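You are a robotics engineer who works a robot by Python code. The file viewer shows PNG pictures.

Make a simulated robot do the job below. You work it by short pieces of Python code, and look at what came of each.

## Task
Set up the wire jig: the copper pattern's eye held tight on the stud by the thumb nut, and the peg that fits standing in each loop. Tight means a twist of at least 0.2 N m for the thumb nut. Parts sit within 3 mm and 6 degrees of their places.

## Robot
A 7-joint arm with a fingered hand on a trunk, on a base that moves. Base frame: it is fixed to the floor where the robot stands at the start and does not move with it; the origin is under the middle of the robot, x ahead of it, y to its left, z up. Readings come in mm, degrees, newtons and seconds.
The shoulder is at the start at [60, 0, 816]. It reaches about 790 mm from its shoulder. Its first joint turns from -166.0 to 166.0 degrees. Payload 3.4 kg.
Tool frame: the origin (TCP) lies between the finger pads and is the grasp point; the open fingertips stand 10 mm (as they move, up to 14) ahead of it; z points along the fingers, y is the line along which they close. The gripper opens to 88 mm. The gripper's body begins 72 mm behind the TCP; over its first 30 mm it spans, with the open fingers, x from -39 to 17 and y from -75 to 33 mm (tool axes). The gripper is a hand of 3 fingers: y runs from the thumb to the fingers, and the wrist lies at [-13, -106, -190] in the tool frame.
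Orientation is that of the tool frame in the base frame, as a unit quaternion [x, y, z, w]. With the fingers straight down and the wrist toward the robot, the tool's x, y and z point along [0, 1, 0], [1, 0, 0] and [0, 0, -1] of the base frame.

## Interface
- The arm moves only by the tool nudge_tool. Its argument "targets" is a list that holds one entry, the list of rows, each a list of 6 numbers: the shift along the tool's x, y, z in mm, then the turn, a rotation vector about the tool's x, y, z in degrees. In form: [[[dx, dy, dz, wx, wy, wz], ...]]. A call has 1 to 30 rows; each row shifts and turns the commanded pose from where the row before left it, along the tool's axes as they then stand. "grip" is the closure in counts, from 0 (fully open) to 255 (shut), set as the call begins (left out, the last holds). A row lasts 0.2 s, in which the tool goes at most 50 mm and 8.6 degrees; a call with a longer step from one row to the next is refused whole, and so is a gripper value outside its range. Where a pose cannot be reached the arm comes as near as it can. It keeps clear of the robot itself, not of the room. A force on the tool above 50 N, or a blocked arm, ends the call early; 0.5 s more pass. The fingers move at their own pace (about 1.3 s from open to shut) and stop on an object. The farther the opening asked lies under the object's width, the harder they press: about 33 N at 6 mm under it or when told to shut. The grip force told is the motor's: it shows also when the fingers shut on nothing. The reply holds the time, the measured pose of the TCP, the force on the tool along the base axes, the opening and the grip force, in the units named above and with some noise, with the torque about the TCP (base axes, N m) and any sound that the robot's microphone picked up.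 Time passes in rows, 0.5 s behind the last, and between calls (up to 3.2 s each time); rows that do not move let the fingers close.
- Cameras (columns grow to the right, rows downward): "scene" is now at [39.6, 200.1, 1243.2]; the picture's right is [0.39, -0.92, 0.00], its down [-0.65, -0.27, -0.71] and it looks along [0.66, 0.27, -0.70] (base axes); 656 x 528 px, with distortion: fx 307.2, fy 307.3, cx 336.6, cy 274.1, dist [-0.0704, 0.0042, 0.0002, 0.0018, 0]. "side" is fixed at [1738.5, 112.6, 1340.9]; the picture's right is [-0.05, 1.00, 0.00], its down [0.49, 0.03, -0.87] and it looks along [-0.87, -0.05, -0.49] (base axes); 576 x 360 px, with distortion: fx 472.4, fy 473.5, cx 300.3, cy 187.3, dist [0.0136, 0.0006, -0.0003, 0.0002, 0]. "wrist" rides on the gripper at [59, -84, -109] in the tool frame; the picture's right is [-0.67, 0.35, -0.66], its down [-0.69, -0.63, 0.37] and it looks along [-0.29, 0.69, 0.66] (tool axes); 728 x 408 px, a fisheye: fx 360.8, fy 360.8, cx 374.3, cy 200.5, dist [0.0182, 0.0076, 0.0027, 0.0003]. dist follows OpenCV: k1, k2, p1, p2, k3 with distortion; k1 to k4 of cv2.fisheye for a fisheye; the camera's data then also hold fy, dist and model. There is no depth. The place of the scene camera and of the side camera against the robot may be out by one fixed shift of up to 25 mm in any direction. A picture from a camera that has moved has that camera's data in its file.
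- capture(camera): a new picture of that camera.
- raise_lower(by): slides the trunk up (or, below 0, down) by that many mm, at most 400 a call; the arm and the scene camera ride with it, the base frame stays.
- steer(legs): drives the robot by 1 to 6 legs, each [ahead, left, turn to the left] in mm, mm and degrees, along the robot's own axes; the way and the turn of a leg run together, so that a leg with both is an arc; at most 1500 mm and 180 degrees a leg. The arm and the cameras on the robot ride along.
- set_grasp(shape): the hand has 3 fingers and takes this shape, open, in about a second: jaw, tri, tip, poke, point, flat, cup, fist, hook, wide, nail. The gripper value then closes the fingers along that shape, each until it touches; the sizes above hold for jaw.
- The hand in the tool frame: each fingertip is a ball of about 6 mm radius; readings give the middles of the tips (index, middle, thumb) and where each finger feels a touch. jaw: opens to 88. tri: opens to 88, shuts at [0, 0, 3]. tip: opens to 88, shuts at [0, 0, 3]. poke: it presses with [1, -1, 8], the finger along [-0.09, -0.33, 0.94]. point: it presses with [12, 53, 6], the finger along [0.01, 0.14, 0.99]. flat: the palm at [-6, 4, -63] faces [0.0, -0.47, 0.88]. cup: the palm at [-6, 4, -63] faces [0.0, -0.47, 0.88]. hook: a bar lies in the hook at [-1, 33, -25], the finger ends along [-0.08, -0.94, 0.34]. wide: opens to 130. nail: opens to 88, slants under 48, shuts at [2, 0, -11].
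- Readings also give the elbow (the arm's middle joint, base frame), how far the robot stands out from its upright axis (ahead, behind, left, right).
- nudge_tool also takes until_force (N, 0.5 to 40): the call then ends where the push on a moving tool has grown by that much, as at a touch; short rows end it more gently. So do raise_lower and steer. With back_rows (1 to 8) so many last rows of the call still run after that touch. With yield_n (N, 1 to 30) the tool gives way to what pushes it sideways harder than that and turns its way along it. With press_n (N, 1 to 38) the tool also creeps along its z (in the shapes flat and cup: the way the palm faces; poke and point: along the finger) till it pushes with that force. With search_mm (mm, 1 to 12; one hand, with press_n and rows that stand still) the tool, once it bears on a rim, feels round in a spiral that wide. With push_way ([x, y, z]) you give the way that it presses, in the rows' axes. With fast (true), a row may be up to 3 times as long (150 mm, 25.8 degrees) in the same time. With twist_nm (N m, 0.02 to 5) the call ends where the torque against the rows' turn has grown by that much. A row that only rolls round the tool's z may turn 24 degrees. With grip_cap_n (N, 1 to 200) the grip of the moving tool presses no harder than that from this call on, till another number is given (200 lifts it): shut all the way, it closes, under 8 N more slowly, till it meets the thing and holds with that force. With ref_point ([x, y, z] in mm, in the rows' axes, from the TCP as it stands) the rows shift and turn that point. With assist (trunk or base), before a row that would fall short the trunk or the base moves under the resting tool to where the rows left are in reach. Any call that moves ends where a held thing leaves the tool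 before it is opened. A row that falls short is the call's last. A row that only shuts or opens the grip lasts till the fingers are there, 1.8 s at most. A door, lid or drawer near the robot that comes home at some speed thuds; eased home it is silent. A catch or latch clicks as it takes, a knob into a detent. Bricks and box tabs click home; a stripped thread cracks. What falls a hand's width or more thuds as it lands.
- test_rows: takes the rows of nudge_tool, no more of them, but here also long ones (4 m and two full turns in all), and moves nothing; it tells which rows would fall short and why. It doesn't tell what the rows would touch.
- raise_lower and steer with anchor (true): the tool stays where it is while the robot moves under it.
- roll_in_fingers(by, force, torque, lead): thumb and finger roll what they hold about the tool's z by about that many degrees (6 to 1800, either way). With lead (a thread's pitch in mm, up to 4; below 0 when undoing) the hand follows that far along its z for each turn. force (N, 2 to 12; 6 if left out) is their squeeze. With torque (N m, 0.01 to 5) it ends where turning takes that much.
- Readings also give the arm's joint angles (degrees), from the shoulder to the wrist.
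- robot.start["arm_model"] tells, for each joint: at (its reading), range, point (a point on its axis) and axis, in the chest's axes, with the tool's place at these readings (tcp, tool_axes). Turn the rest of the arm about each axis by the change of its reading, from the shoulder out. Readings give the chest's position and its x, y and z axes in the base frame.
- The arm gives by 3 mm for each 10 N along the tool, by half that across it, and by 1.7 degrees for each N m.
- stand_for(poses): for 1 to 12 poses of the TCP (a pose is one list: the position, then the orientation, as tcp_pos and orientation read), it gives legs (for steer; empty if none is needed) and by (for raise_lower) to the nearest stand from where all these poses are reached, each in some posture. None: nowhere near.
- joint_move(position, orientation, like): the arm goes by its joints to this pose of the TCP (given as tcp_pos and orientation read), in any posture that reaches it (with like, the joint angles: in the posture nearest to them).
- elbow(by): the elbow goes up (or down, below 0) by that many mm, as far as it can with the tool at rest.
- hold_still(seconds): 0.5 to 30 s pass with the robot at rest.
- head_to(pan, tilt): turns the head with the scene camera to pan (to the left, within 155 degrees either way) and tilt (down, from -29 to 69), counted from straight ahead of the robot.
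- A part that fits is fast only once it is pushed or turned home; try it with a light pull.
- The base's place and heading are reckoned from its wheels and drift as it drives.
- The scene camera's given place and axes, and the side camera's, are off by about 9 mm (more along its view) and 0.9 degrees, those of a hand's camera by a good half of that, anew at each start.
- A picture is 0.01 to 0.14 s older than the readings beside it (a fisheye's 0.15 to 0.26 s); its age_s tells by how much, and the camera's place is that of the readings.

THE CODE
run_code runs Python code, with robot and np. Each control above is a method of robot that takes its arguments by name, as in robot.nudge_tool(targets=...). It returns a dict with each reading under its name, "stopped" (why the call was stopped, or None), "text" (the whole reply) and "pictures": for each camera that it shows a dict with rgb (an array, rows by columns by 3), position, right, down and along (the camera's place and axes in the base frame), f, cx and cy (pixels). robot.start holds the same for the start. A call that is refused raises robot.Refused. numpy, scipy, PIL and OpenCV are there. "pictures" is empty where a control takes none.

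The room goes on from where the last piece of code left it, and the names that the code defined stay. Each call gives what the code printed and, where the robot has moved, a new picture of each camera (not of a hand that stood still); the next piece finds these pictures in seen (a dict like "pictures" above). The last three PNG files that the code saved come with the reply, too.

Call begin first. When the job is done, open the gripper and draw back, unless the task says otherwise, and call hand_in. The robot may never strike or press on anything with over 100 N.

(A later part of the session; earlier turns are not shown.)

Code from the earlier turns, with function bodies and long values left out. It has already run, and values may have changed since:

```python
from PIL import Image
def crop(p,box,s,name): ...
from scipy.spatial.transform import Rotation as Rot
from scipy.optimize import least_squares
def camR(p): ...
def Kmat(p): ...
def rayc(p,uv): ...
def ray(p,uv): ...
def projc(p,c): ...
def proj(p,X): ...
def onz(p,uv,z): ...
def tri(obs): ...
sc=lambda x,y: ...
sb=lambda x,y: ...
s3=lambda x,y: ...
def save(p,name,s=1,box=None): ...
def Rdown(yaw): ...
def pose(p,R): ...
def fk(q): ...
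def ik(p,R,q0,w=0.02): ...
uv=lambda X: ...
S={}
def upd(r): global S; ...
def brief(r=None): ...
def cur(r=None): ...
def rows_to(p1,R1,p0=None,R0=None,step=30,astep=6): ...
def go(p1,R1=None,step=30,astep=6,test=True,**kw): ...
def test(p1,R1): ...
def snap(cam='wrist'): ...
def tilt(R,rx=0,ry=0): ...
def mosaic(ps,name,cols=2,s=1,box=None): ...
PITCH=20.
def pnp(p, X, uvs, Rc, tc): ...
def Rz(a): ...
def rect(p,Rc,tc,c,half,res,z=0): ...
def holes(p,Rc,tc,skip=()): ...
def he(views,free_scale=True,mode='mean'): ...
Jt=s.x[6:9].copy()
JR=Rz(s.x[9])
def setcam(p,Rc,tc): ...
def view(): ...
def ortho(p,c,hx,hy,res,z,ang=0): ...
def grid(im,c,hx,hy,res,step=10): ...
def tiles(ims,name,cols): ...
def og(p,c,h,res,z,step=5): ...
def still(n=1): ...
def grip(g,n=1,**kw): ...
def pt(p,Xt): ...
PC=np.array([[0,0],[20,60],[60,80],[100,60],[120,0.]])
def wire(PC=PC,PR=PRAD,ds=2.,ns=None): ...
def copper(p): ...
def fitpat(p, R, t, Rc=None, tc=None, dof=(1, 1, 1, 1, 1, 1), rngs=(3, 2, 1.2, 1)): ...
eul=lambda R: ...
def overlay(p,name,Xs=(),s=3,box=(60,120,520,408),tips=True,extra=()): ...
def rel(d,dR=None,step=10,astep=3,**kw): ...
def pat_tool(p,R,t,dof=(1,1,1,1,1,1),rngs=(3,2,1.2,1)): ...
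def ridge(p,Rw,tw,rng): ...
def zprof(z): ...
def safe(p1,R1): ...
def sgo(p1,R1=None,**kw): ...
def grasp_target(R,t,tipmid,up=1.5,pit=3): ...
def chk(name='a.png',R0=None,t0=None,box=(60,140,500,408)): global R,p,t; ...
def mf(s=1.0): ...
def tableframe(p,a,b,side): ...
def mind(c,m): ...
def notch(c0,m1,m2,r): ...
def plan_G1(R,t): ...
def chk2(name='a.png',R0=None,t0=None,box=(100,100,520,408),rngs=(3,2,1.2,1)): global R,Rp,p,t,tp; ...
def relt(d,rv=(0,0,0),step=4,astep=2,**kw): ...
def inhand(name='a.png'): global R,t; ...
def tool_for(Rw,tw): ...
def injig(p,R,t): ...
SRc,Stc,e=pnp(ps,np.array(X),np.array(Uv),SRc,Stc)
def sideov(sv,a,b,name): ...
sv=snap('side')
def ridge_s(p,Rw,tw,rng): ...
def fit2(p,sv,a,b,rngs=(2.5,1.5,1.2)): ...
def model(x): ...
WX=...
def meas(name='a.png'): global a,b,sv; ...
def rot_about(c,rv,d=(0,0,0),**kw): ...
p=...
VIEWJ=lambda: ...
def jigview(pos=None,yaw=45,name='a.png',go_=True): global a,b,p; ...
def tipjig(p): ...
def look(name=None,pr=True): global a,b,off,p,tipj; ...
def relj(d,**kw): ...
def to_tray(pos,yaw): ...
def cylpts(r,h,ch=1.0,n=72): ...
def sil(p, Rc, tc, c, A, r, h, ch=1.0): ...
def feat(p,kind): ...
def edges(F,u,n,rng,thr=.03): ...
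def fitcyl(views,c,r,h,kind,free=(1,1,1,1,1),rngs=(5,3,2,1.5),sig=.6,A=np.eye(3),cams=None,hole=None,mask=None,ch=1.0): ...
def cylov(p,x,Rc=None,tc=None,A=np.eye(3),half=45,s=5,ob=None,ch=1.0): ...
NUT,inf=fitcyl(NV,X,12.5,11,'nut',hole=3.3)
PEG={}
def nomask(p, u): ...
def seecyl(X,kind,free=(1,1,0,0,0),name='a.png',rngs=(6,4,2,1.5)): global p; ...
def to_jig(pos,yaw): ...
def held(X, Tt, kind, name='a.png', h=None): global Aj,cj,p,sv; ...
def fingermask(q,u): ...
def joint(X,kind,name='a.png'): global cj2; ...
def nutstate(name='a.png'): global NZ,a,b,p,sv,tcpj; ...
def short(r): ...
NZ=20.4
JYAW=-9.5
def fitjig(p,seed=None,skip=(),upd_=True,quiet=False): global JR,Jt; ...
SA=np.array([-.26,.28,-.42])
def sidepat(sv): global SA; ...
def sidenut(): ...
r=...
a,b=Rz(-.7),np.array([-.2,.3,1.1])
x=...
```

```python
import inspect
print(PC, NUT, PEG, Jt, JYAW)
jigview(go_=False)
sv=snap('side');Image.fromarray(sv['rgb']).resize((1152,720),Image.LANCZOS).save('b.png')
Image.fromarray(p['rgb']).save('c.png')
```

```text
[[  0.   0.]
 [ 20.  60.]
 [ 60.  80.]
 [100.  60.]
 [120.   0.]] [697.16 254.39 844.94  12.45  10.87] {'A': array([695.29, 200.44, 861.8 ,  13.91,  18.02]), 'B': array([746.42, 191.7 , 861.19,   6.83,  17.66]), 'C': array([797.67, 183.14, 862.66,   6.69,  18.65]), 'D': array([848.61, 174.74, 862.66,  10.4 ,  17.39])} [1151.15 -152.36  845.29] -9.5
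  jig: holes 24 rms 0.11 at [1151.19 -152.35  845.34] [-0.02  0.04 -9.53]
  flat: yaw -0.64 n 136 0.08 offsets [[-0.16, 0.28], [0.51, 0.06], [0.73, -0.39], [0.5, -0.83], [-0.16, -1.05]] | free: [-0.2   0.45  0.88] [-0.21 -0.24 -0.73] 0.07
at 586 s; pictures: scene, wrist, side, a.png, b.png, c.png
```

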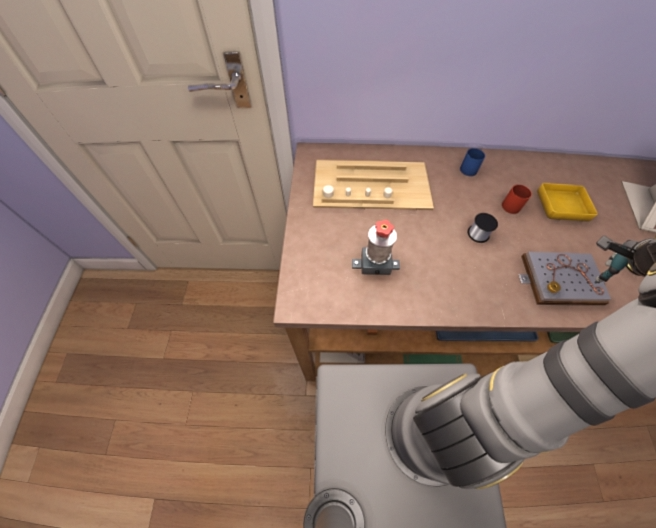

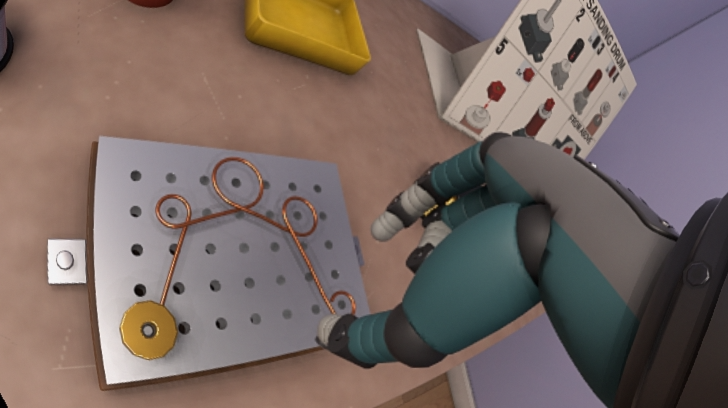

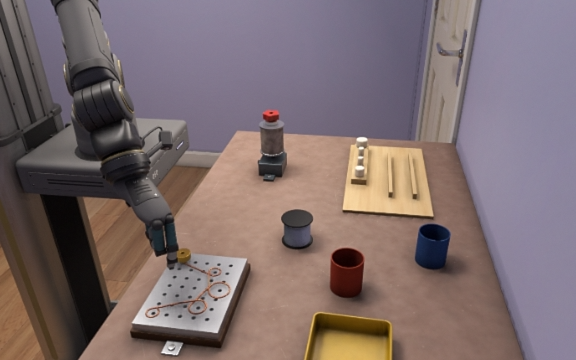

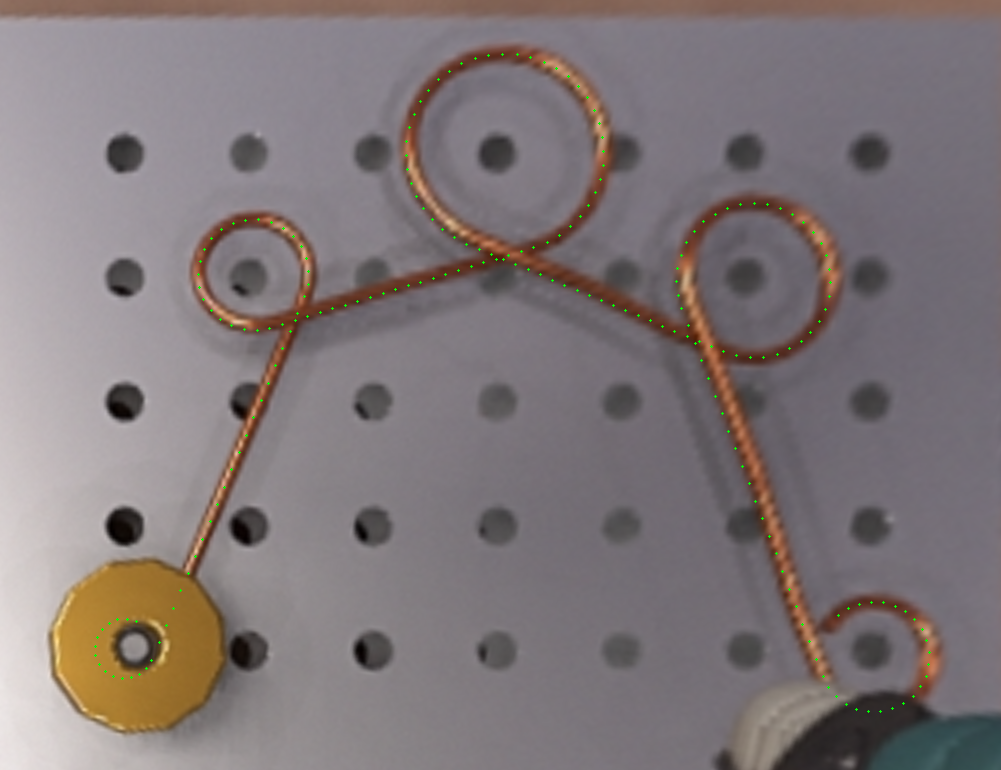

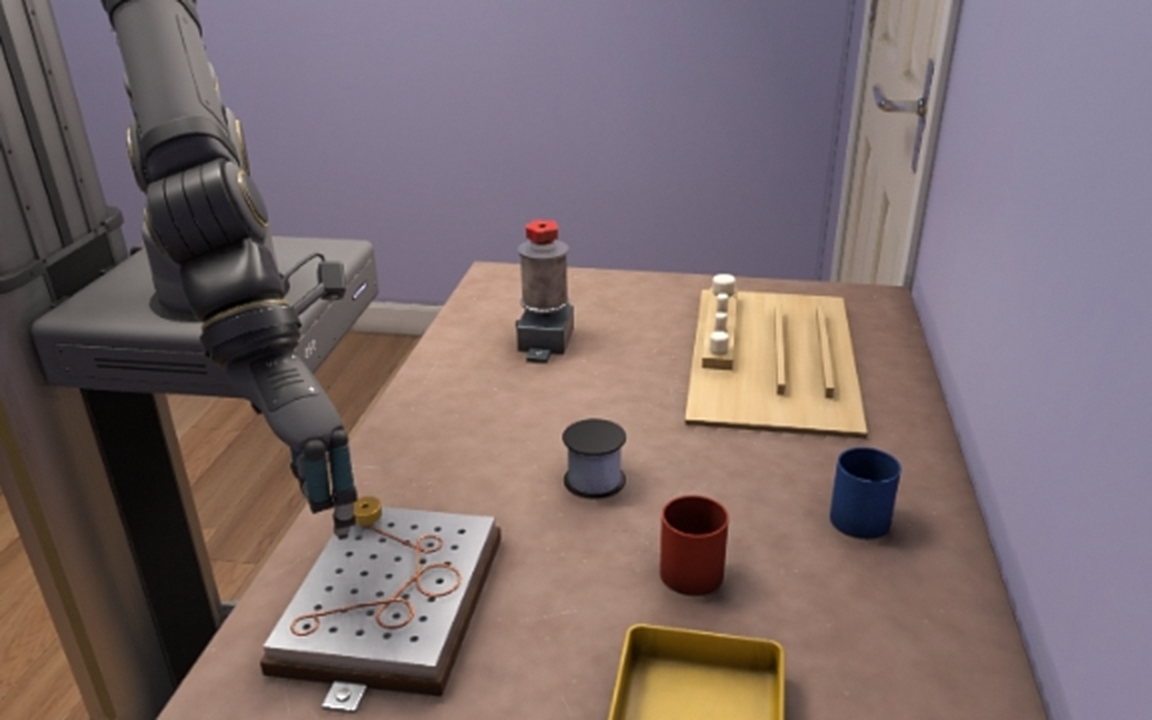

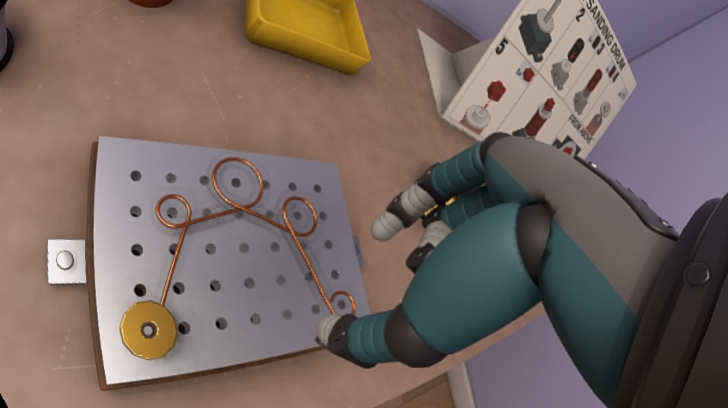

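```python
r=upd(robot.set_grasp(shape='poke'));print(S['fingertips'],S['grip_width'])
Rq=Rdown(JYAW+55);t0=np.array(S['fingertips'][0])
sgo(Jt+JR@[56,83,40]-Rq@t0,Rq,step=15)
look();Image.fromarray(p['rgb']).save('a.png')
```

```text
[[1.7, 5.5, 3.9], [-8.2, -3.2, -33.6], [9.3, 1.8, -31.5]] 0.1
tip [54.06 79.21 39.34] yaw -0.62 eye [-0.13  0.26] L1 [0.51 0.04] L2 [ 0.72 -0.39] L3 [ 0.51 -0.82] L4 [-0.14 -1.03] 107 0.1 F [ 0.01  0.16 -0.21] touch False
at 589 s; pictures: scene, wrist, side, a.png
```

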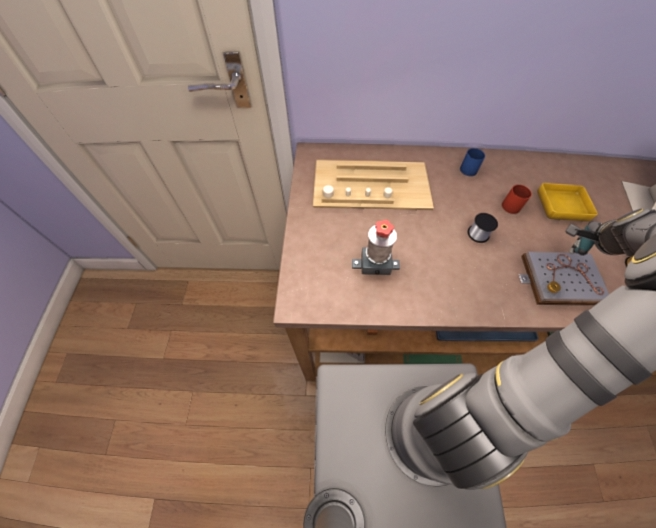

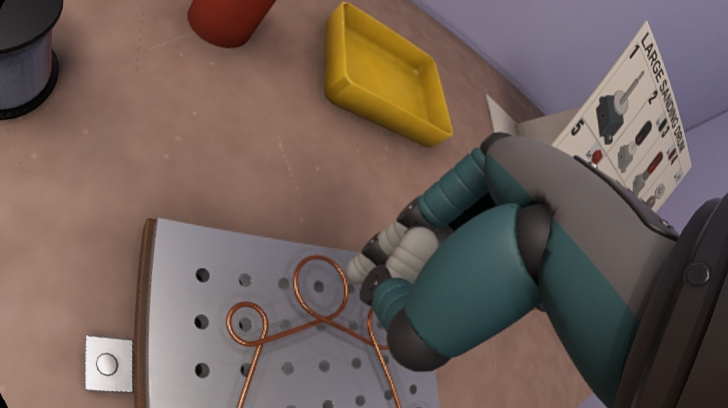

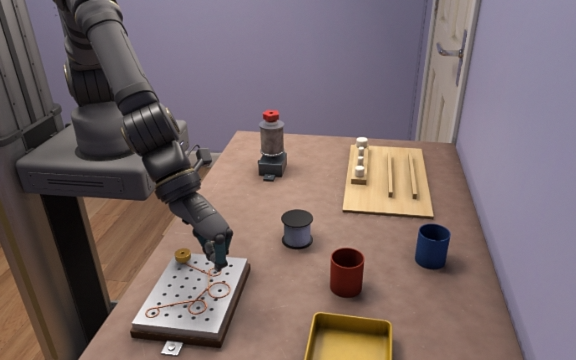

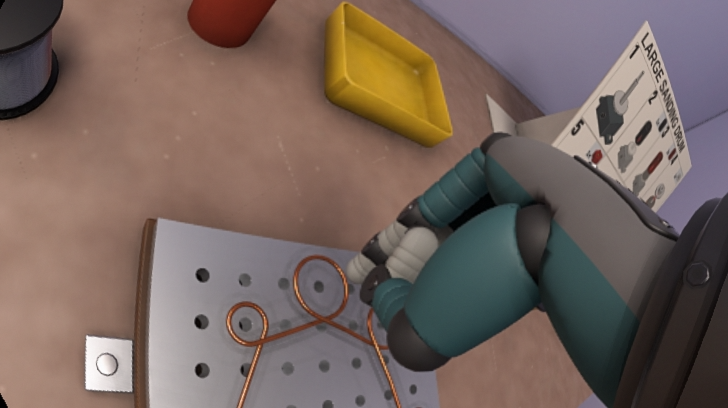

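```python
relj(np.array([56,83,14])-tipj,step=6);look()
relj(np.array([55,83.7,8.5])-tipj,step=2,until_force=4);look()
relj(np.array([54.3,84.2,6.9])-tipj,step=1,until_force=4);look();Image.fromarray(p['rgb']).save('a.png')
```

```text
tip [55.65 83.69 14.28] yaw -0.63 eye [-0.17  0.26] L1 [0.49 0.04] L2 [ 0.71 -0.4 ] L3 [ 0.49 -0.84] L4 [-0.17 -1.06] 75 0.11 F [ 0.08 -0.16  0.28] touch False
tip [55.18 82.78  8.08] yaw -0.58 eye [-0.12  0.21] L1 [0.48 0.01] L2 [ 0.68 -0.4 ] L3 [ 0.48 -0.8 ] L4 [-0.13 -1.  ] 68 0.12 F [0.16 0.15 0.06] touch False
tip [55.44 84.36  6.56] yaw -0.65 eye [-0.17  0.27] L1 [0.51 0.04] L2 [ 0.73 -0.42] L3 [ 0.5  -0.87] L4 [-0.17 -1.09] 66 0.12 F [ 0.01  0.34 -0.3 ] touch False
at 594 s; pictures: scene, wrist, side, a.png
```

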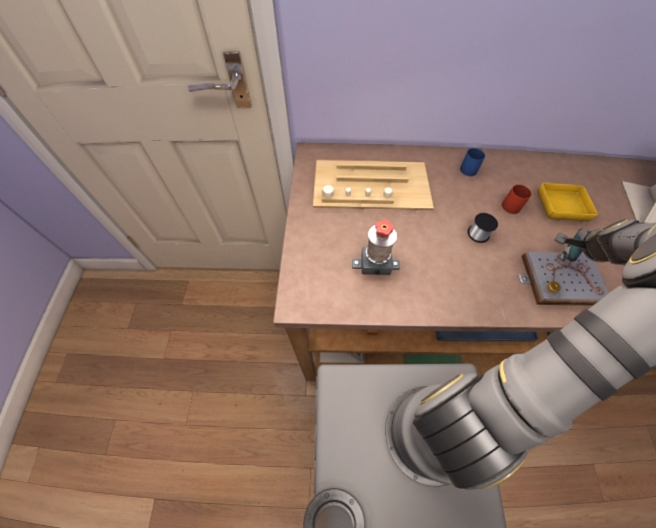

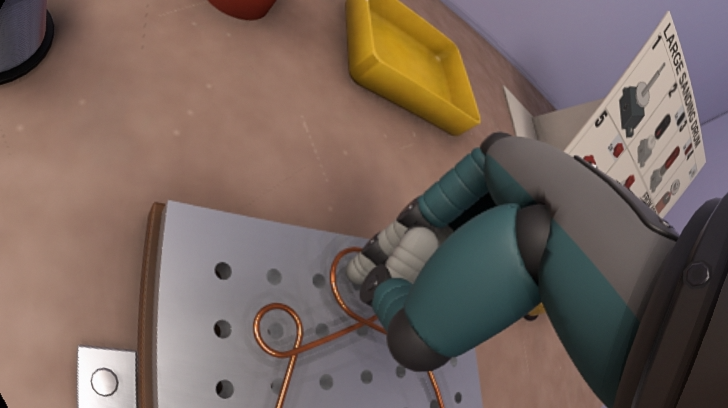

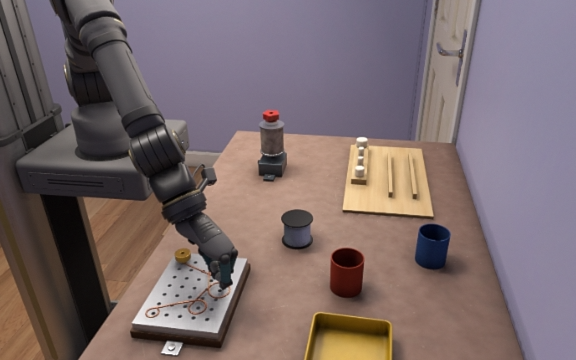

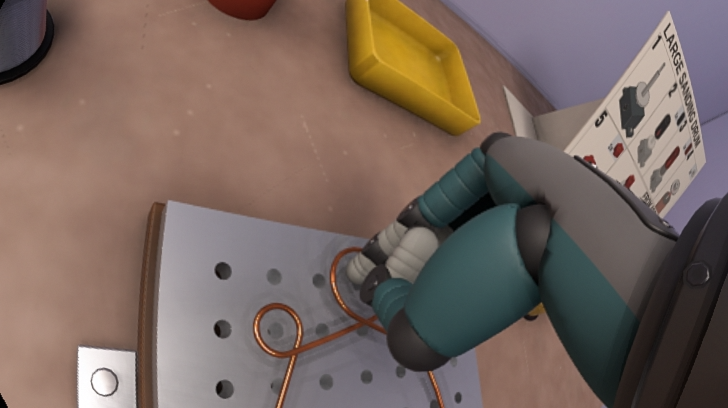

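```python
u=np.array([np.cos(np.radians(148)),np.sin(np.radians(148)),0]);c0=np.array([60.7,79.6,0])
for k in range(14):
    s=(tipj-c0)@u
    if eul(a)[2]>-0.02 or np.linalg.norm(S['mean force'])>5 or s>14.5:break
    st=1.2 if s<9.3 else 0.5
    relj(u*st+[0,0,np.clip(6.7-tipj[2],-.3,.3)],step=.6);print('s %.2f'%s,end=' ');look()
print((tipj-c0)@u)
```

```text
s 6.99 tip [54.58 85.01  6.26] yaw -0.65 eye [-0.18  0.27] L1 [0.49 0.04] L2 [ 0.71 -0.41] L3 [ 0.49 -0.86] L4 [-0.19 -1.08] 64 0.12 F [0.19 0.19 0.  ] touch False
s 8.06 tip [52.51 86.09  7.79] yaw -0.58 eye [-0.09  0.25] L1 [0.51 0.05] L2 [ 0.71 -0.36] L3 [ 0.5  -0.76] L4 [-0.1  -0.95] 62 0.13 F [ 0.12  0.05 -0.46] touch False
s 10.39 tip [52.51 86.1   7.85] yaw -0.56 eye [-0.07  0.25] L1 [0.51 0.05] L2 [ 0.7  -0.34] L3 [ 0.51 -0.73] L4 [-0.08 -0.92] 62 0.13 F [-0.19 -0.12  0.15] touch False
s 10.39 tip [51.77 86.47  7.29] yaw -0.53 eye [-0.04  0.22] L1 [0.52 0.03] L2 [ 0.7  -0.34] L3 [ 0.51 -0.71] L4 [-0.05 -0.9 ] 60 0.14 F [ 0.5  -0.1  -0.02] touch False
s 11.21 tip [50.9  86.16  7.09] yaw -0.49 eye [0.01 0.19] L1 [0.52 0.02] L2 [ 0.69 -0.32] L3 [ 0.51 -0.66] L4 [ 0.01 -0.83] 59 0.14 F [ 0.02 -0.1  -0.04] touch False
s 11.79 tip [51.14 86.78  6.88] yaw -0.53 eye [-0.02  0.22] L1 [0.54 0.04] L2 [ 0.72 -0.34] L3 [ 0.53 -0.71] L4 [-0.02 -0.89] 59 0.13 F [ 0.6  -0.44  0.09] touch True
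s 11.91 tip [50.86 86.81  7.14] yaw -0.38 eye [-0.03  0.23] L1 [0.36 0.1 ] L2 [ 0.49 -0.16] L3 [ 0.36 -0.42] L4 [-0.03 -0.55] 59 0.13 F [ 1.25 -0.94  0.19] touch True
s 12.16 tip [50.37 86.21  6.45] yaw -0.27 eye [0.04 0.18] L1 [0.33 0.08] L2 [ 0.42 -0.11] L3 [ 0.33 -0.29] L4 [ 0.04 -0.39] 58 0.15 F [ 1.24 -1.42  1.91] touch True
s 12.27 tip [50.   85.29  5.79] yaw -0.32 eye [0.03 0.23] L1 [0.36 0.11] L2 [ 0.47 -0.11] L3 [ 0.36 -0.33] L4 [ 0.02 -0.45] 58 0.13 F [ 0.98 -1.65  1.18] touch True
s 12.09 tip [49.06 84.06  8.25] yaw -0.29 eye [0.01 0.21] L1 [0.31 0.11] L2 [ 0.41 -0.09] L3 [ 0.31 -0.29] L4 [ 0.01 -0.39] 58 0.13 F [ 1.69 -1.68  0.34] touch True
s 12.24 tip [48.96 84.41  8.53] yaw -0.24 eye [-0.01  0.23] L1 [0.25 0.15] L2 [ 0.33 -0.02] L3 [ 0.25 -0.19] L4 [-0.01 -0.27] 58 0.12 F [ 1.75 -2.24  1.13] touch True
s 12.50 tip [48.81 85.4   7.84] yaw -0.20 eye [0.05 0.21] L1 [0.26 0.14] L2 [ 0.33 -0.  ] L3 [ 0.26 -0.14] L4 [ 0.05 -0.21] 59 0.13 F [ 1.53 -3.32  2.46] touch True
s 13.16 tip [49.02 85.77  6.94] yaw -0.19 eye [-0.02  0.22] L1 [0.18 0.15] L2 [0.24 0.02] L3 [ 0.18 -0.12] L4 [-0.02 -0.18] 56 0.12 F [ 0.89 -4.54  2.49] touch True
13.180774887355426
at 608 s; pictures: scene, wrist, side
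```

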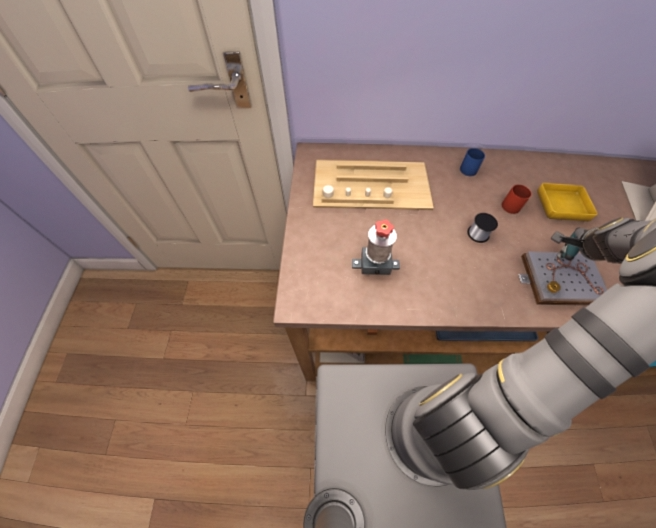

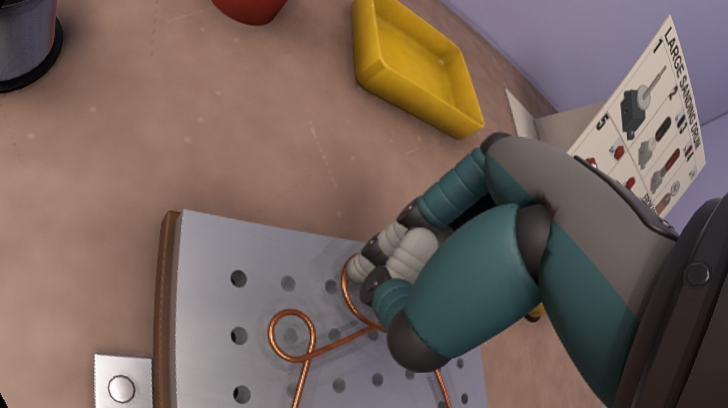

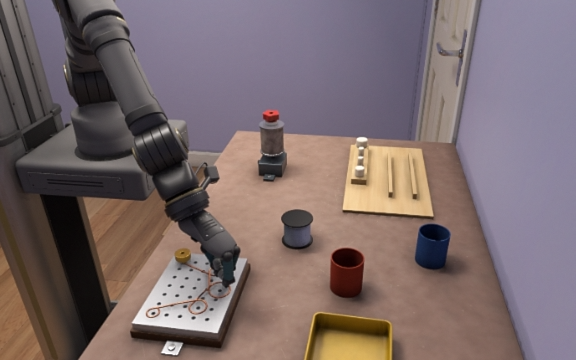

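```python
relj(-u*3+[0,0,.5],step=1);look()
relj([0,0,25],step=6);look()
jigview([78,5,75],45)
sv=snap('side');sidepat(sv)
```

```text
tip [53.46 88.61  6.76] yaw -0.17 eye [0.01 0.2 ] L1 [0.19 0.14] L2 [0.25 0.02] L3 [ 0.19 -0.1 ] L4 [ 0.01 -0.17] 58 0.13 F [ 0.86 -3.17  1.15] touch True
tip [50.95 86.94 32.13] yaw -0.45 eye [-0.14  0.27] L1 [0.34 0.11] L2 [ 0.5  -0.21] L3 [ 0.34 -0.52] L4 [-0.14 -0.68] 88 0.1 F [ 0.06 -0.62  0.22] touch False
  jig: holes 24 rms 0.11 at [1152.02 -152.71  846.41] [-0.02  0.02 -9.51]
  flat: yaw -0.49 n 150 0.08 offsets [[-0.17, 0.35], [0.34, 0.18], [0.51, -0.16], [0.34, -0.5], [-0.17, -0.67]] | free: [-0.27  0.45  0.92] [-0.13 -0.27 -0.57] 0.08
  side: eye [0.42 0.48] yaw -0.63 L4 [ 0.41 -0.83] 115
at 614 s; pictures: scene, wrist, side, a.png
```

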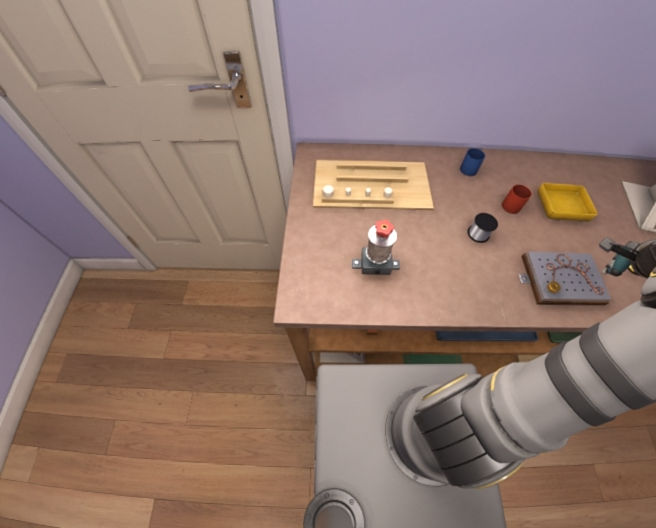

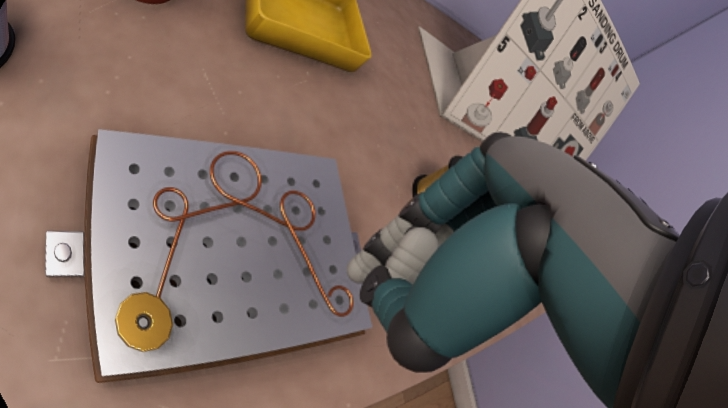

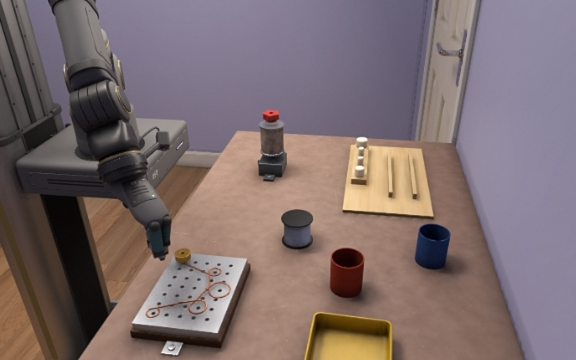

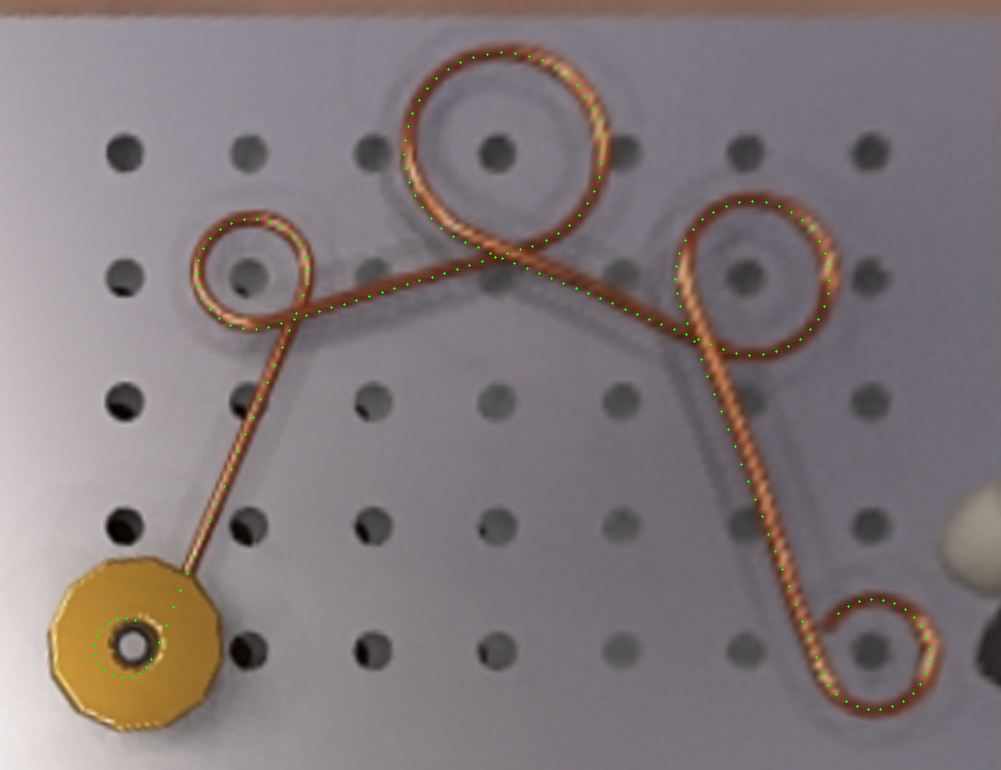

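```python
r=upd(robot.set_grasp(shape='tip'));grip(130,2,grip_cap_n=200);print(S['fingertips'],S['grip_width'])
Rq=Rdown(JYAW+70)
sgo(Jt+JR@[0,0,60],Rq,step=15)
sgo(Jt+JR@[0,0,35],Rq,step=8)
nutstate()
```

```text
[[-0.2, 27.8, 3.7], [-7.7, -3.2, -38.6], [0.7, -27.5, 3.1]] 40.9
  nut top 17.85 0.2 tcp in jig [ 0.86 -1.98 35.66] | pattern yaw -0.44 eye [-0.05  0.29] L1 [0.41 0.13] L4 [-0.05 -0.63] 49 0.1 F [-0.24, 0.09, -0.05] M [-0.02, 0.01, 0.01]
at 619 s; pictures: scene, wrist, side, a.png
```

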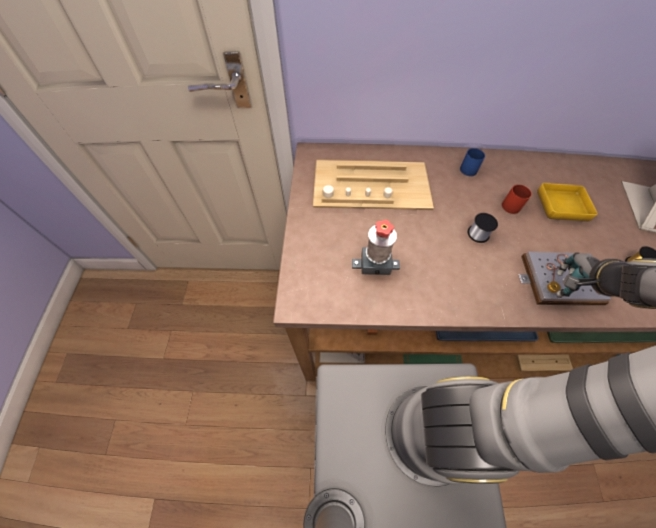

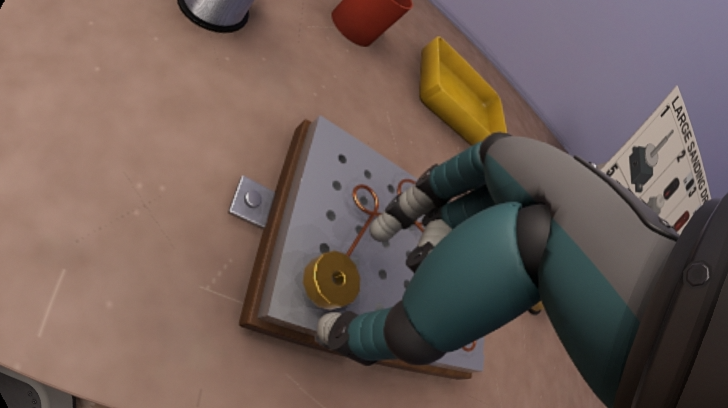

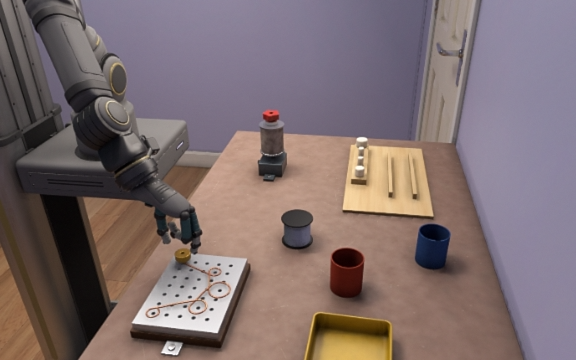

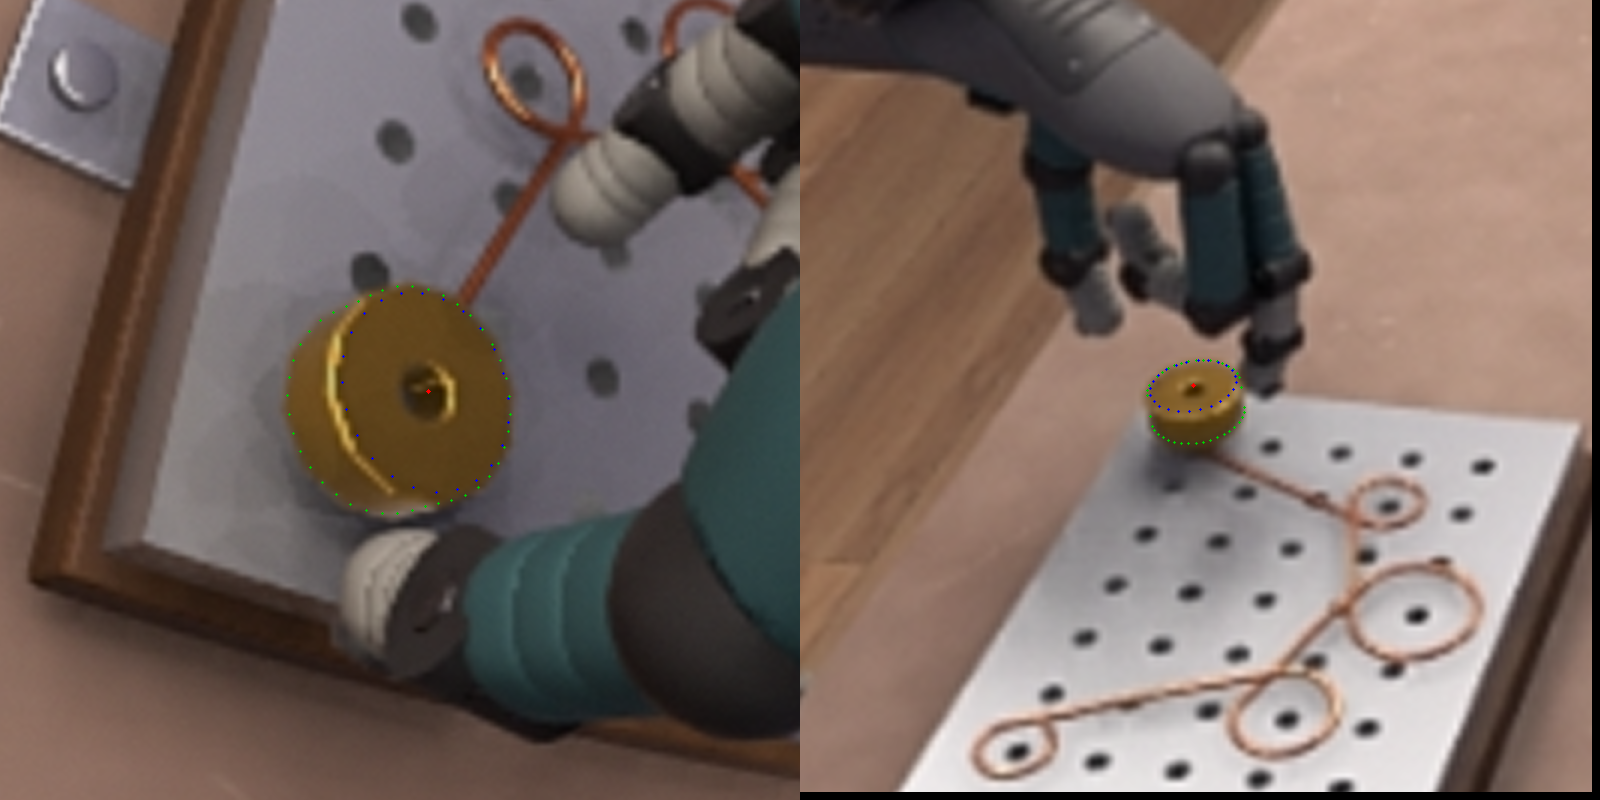

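```python
relj(np.array([0,0,22])-tcpj,step=4);nutstate(None)
relj(np.array([0,0,15.3])-tcpj,step=2,until_force=5);nutstate(None)
if np.linalg.norm(tcpj-[0,0,15.3])>.7:relj(np.array([0,0,15.3])-tcpj,step=1);nutstate(None)
nutstate();sidepat(sv);print(S['joint angles'])
```

```text
nut top 17.81 0.31 tcp in jig [-1.4   0.59 21.6 ] | pattern yaw -0.47 eye [0.17 0.3 ] L1 [0.66 0.13] L4 [ 0.16 -0.68] 36 0.19 F [-0.31, -0.37, 0.29] M [0.0, 0.02, 0.0]
  nut top 18.01 0.4 tcp in jig [ 0.01 -0.91 15.78] | pattern yaw -0.38 eye [0.33 0.32] L1 [0.73 0.19] L4 [ 0.33 -0.48] 34 0.33 F [0.38, 0.01, -0.37] M [-0.01, -0.02, 0.02]
  nut top 18.22 0.29 tcp in jig [ 0.25  1.15 15.24] | pattern yaw -0.31 eye [0.35 0.34] L1 [0.67 0.23] L4 [ 0.35 -0.31] 33 0.31 F [-0.35, 0.44, 0.08] M [0.03, -0.01, -0.04]
  nut top 18.05 0.25 tcp in jig [ 0.28  1.21 15.04] | pattern yaw -0.38 eye [0.19 0.33] L1 [0.6 0.2] L4 [ 0.19 -0.47] 33 0.19 F [-0.09, 0.21, -0.14] M [0.02, 0.0, 0.03]
  side: eye [0.49 0.46] yaw -0.61 L4 [ 0.48 -0.81] 116
[92.2, 28.0, 36.9, 118.3, 36.0, 12.4, -75.3]
at 625 s; pictures: scene, wrist, side, a.png
```

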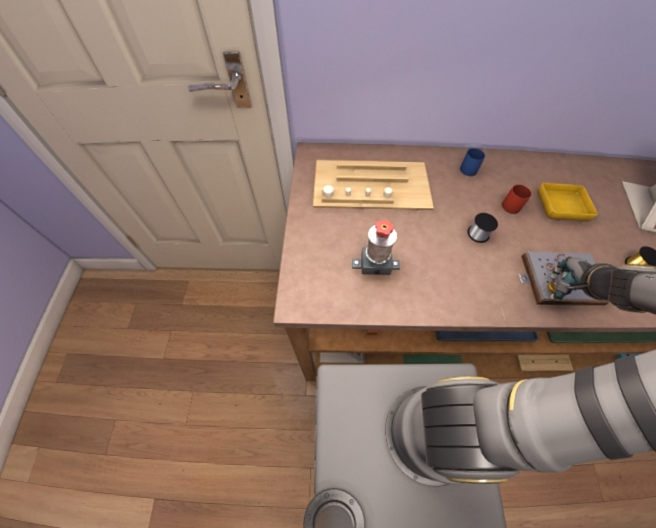

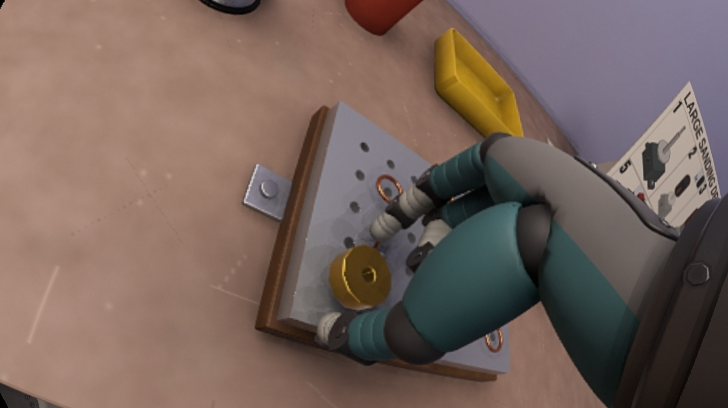

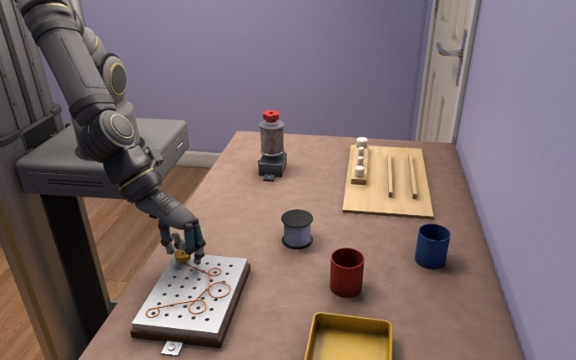

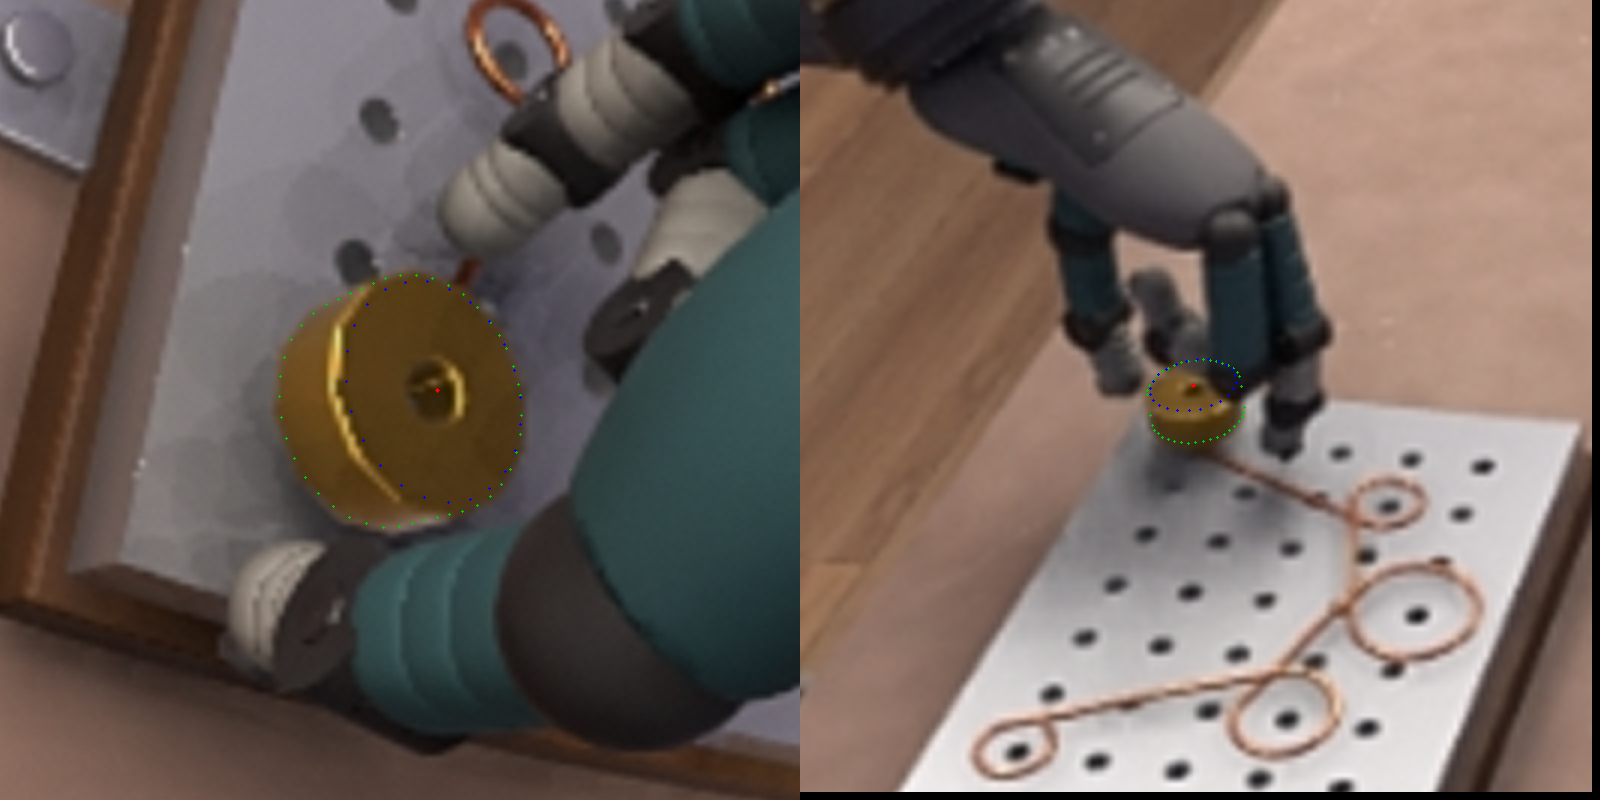

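```python
def mm(n=4):
    F=[];M=[]
    for i in range(n):
        r=upd(robot.hold_still(seconds=0.5));F.append(r.get('mean force',r['force']));M.append(r['moment'])
    return np.mean(F,0),np.mean(M,0)
F0,M0=mm();print(F0,M0.round(3).tolist())
grip(255,3,grip_cap_n=25);short(S)
F,M=mm();print(F,M.round(3).tolist(),S['fingertips'])
for k in range(3):
    r=relt((0,0,0),(0,0,6),astep=3,twist_nm=0.2)
    F,M=mm(3);print('yaw',eul(cur()[1])[2].round(1),F,M.round(3).tolist(),S['grip_width'],S['gripper_force'],S['fingertips'][::2]);sv=snap('side');sidepat(sv)
    if r['stopped'] or abs(M[2])>.2:break
```

```text
[ 0.03  0.09 -0.03] [0.018, -0.022, 0.002]
['force: [-0.2, -0.3, 0.3]', 'mean force: [0.11, -0.23, 0.22]', 'moment: [0.0, -0.02, 0.0]', 'grip_width: 15.1', 'gripper_force: 25.3', 'touch: [[0.8, 11.4, 3.7], -, [0.0, -14.4, 2.8]]']
[-0.23 -1.03 -0.12] [0.018, -0.005, -0.035] [[0.4, 12.9, 3.0], [-7.1, -1.4, -48.3], [-0.2, -16.2, 2.3]]
yaw 144.5 [-2.03 -1.11 -0.  ] [0.007, -0.01, 0.037] 14.7 24.9 [[0.4, 12.9, 3.0], [-0.8, -16.8, 1.0]]
  side: eye [0.52 0.51] yaw -0.62 L4 [ 0.52 -0.79] 116
yaw 138.5 [-2.9  -1.89 -0.21] [0.02, 0.013, 0.177] 14.3 25.3 [[0.4, 12.9, 3.0], [0.2, -18.1, 2.8]]
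  side: eye [0.52 0.51] yaw -0.65 L4 [ 0.52 -0.84] 116
yaw 132.7 [-1.33 -2.95 -0.02] [-0.017, 0.03, 0.163] 14.3 25.3 [[0.4, 12.9, 3.0], [1.5, -18.5, 2.5]]
  side: eye [0.5  0.56] yaw -0.68 L4 [ 0.49 -0.87] 116
at 637 s; pictures: scene, wrist, side
```

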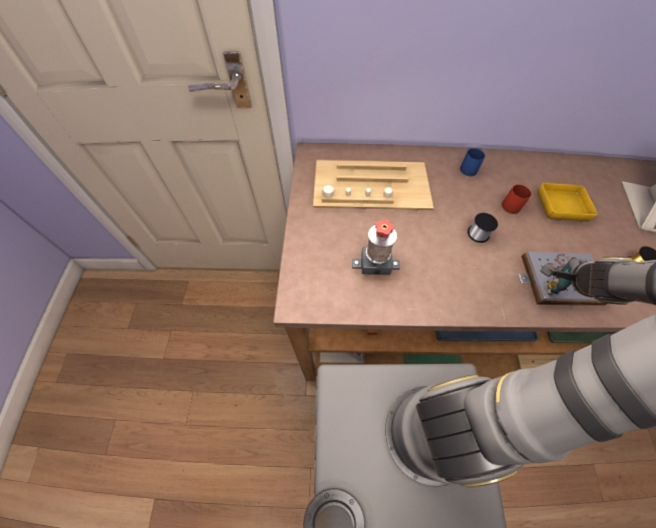

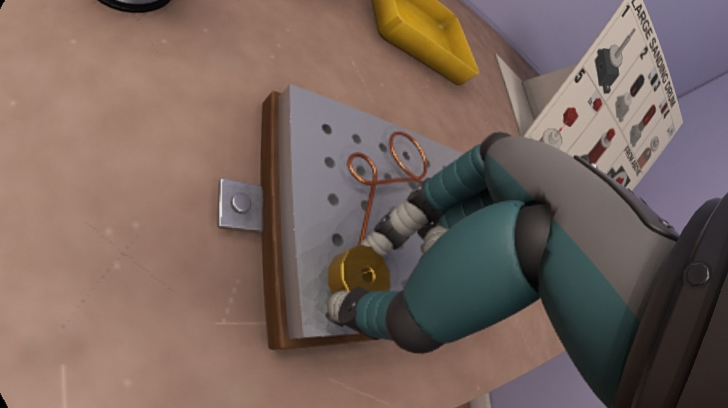

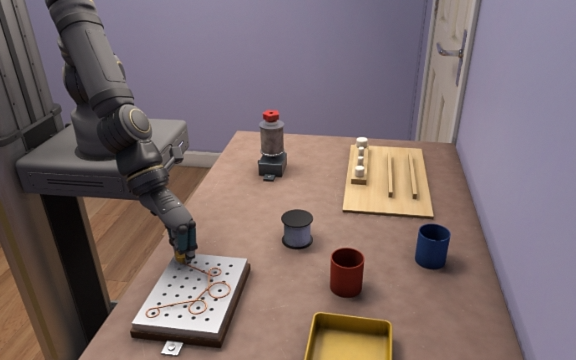

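```python
grip(255,3,grip_cap_n=200);short(S)
F,M=mm(3);print(F,M.round(3).tolist(),S['fingertips'])
for k in range(4):
    r=relt((0,0,0),(0,0,5),astep=2.5,twist_nm=0.2)
    F,M=mm(4);print('yaw',eul(cur()[1])[2].round(1),F,M.round(3).tolist(),S['grip_width'],S['gripper_force'],S['fingertips'][::2],S.get('touch'));sv=snap('side');sidepat(sv)
    if r['stopped'] or abs(M[2])>.26:break
```

```text
['force: [-2.2, -2.2, -0.4]', 'mean force: [-1.67, -2.8, -0.05]', 'moment: [0.01, 0.01, 0.21]', 'grip_width: 13.3', 'gripper_force: 33.4', 'touch: [[0.7, 10.2, 2.8], -, [0.0, -13.3, 3.2]]']
[-2.17 -2.68  0.28] [-0.01, 0.013, 0.19] [[0.3, 12.9, 3.0], [-7.1, -1.4, -48.3], [-0.1, -17.2, 2.8]]
yaw 127.9 [-1.59 -2.13  0.04] [0.01, 0.017, 0.195] 13.2 33.2 [[1.2, 13.4, 3.4], [-0.7, -16.8, 3.2]] [[0.2, 11.1, 3.1], None, [0.6, -13.9, 2.8]]
  side: eye [0.51 0.54] yaw -0.67 L4 [ 0.5  -0.87] 116
yaw 122.7 [ 0.91 -3.93 -0.08] [-0.002, 0.002, 0.21] 13.3 32.8 [[0.2, 12.4, 3.2], [0.7, -17.1, 2.6]] [[-0.3, 11.3, 2.7], None, [1.1, -14.0, 2.1]]
  side: eye [0.5  0.58] yaw -0.70 L4 [ 0.49 -0.88] 116
yaw 117.6 [ 0.18 -2.13  0.01] [0.025, -0.028, 0.228] 13.2 33.3 [[0.7, 12.4, 3.3], [1.0, -16.9, 3.1]] [[-0.6, 11.6, 2.7], None, [1.4, -13.7, 1.4]]
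  side: eye [0.52 0.54] yaw -0.69 L4 [ 0.51 -0.89] 116
yaw 112.8 [ 2.02 -3.99  0.09] [0.017, -0.028, 0.245] 13.2 33.0 [[0.7, 12.4, 3.3], [-0.5, -16.3, 3.0]] [[0.7, 10.7, 2.8], None, [1.4, -13.7, 2.0]]
  side: eye [0.5  0.61] yaw -0.73 L4 [ 0.49 -0.91] 116
at 651 s; pictures: scene, wrist, side
```

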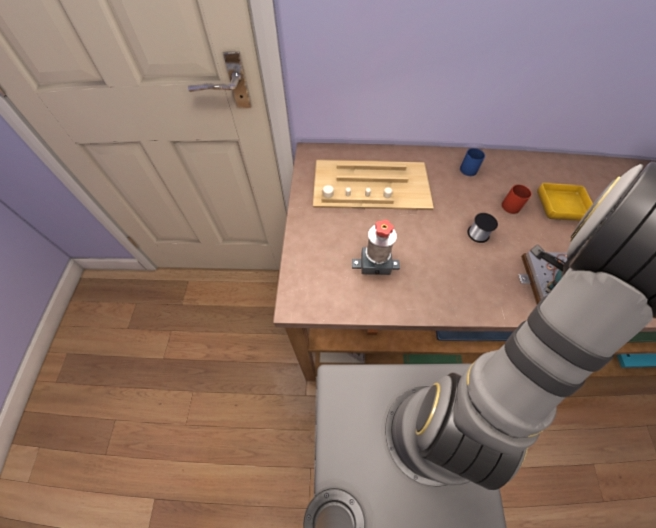

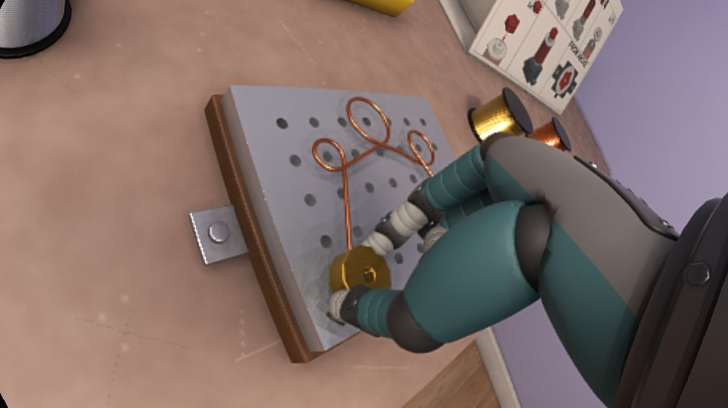

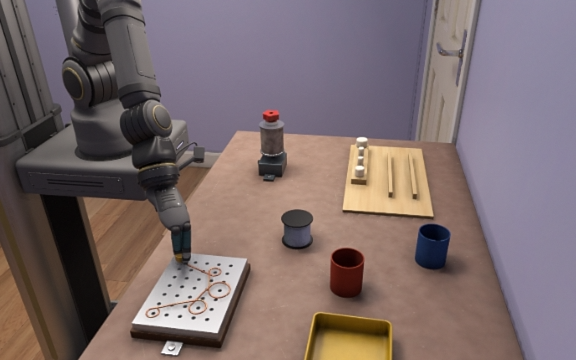

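```python
for k in range(4):
    r=relt((0,0,0),(0,0,5),astep=2.5,twist_nm=0.2)
    F,M=mm(5);print('yaw',eul(cur()[1])[2].round(1),F,M.round(3).tolist(),S['grip_width'],S['gripper_force'],S.get('touch'),S.get('sound'));sv=snap('side');sidepat(sv)
    if r['stopped'] or abs(M[2])>.285:break
print(S['joint angles'],S['elbow'])
```

```text
yaw 107.8 [ 2.55 -3.22  0.04] [0.016, -0.022, 0.258] 12.5 32.9 [[0.0, 11.2, 2.8], None, [1.1, -13.7, 2.4]] None
  side: eye [0.52 0.53] yaw -0.68 L4 [ 0.51 -0.91] 116
yaw 102.7 [ 3.82 -1.28  0.04] [0.006, -0.018, 0.274] 12.6 32.9 [[0.3, 11.4, 3.4], None, [0.8, -13.9, 1.3]] None
  side: eye [0.51 0.58] yaw -0.71 L4 [ 0.5 -0.9] 116
yaw 98.0 [ 2.84 -1.2   0.05] [0.016, -0.03, 0.28] 12.7 32.4 [[0.1, 10.6, 2.5], None, [0.4, -13.6, 1.6]] None
  side: eye [0.49 0.63] yaw -0.74 L4 [ 0.48 -0.92] 116
yaw 92.8 [ 3.51 -1.12 -0.07] [0.028, -0.042, 0.302] 12.7 32.6 [[0.1, 11.1, 3.1], None, [-0.1, -13.6, 1.9]] None
  side: eye [0.5 0.6] yaw -0.73 L4 [ 0.49 -0.92] 116
[-16.2, 43.5, -66.5, 121.6, 60.0, 15.6, -9.4] [790.4, -196.2, 1225.1]
at 664 s; pictures: scene, wrist, side
```

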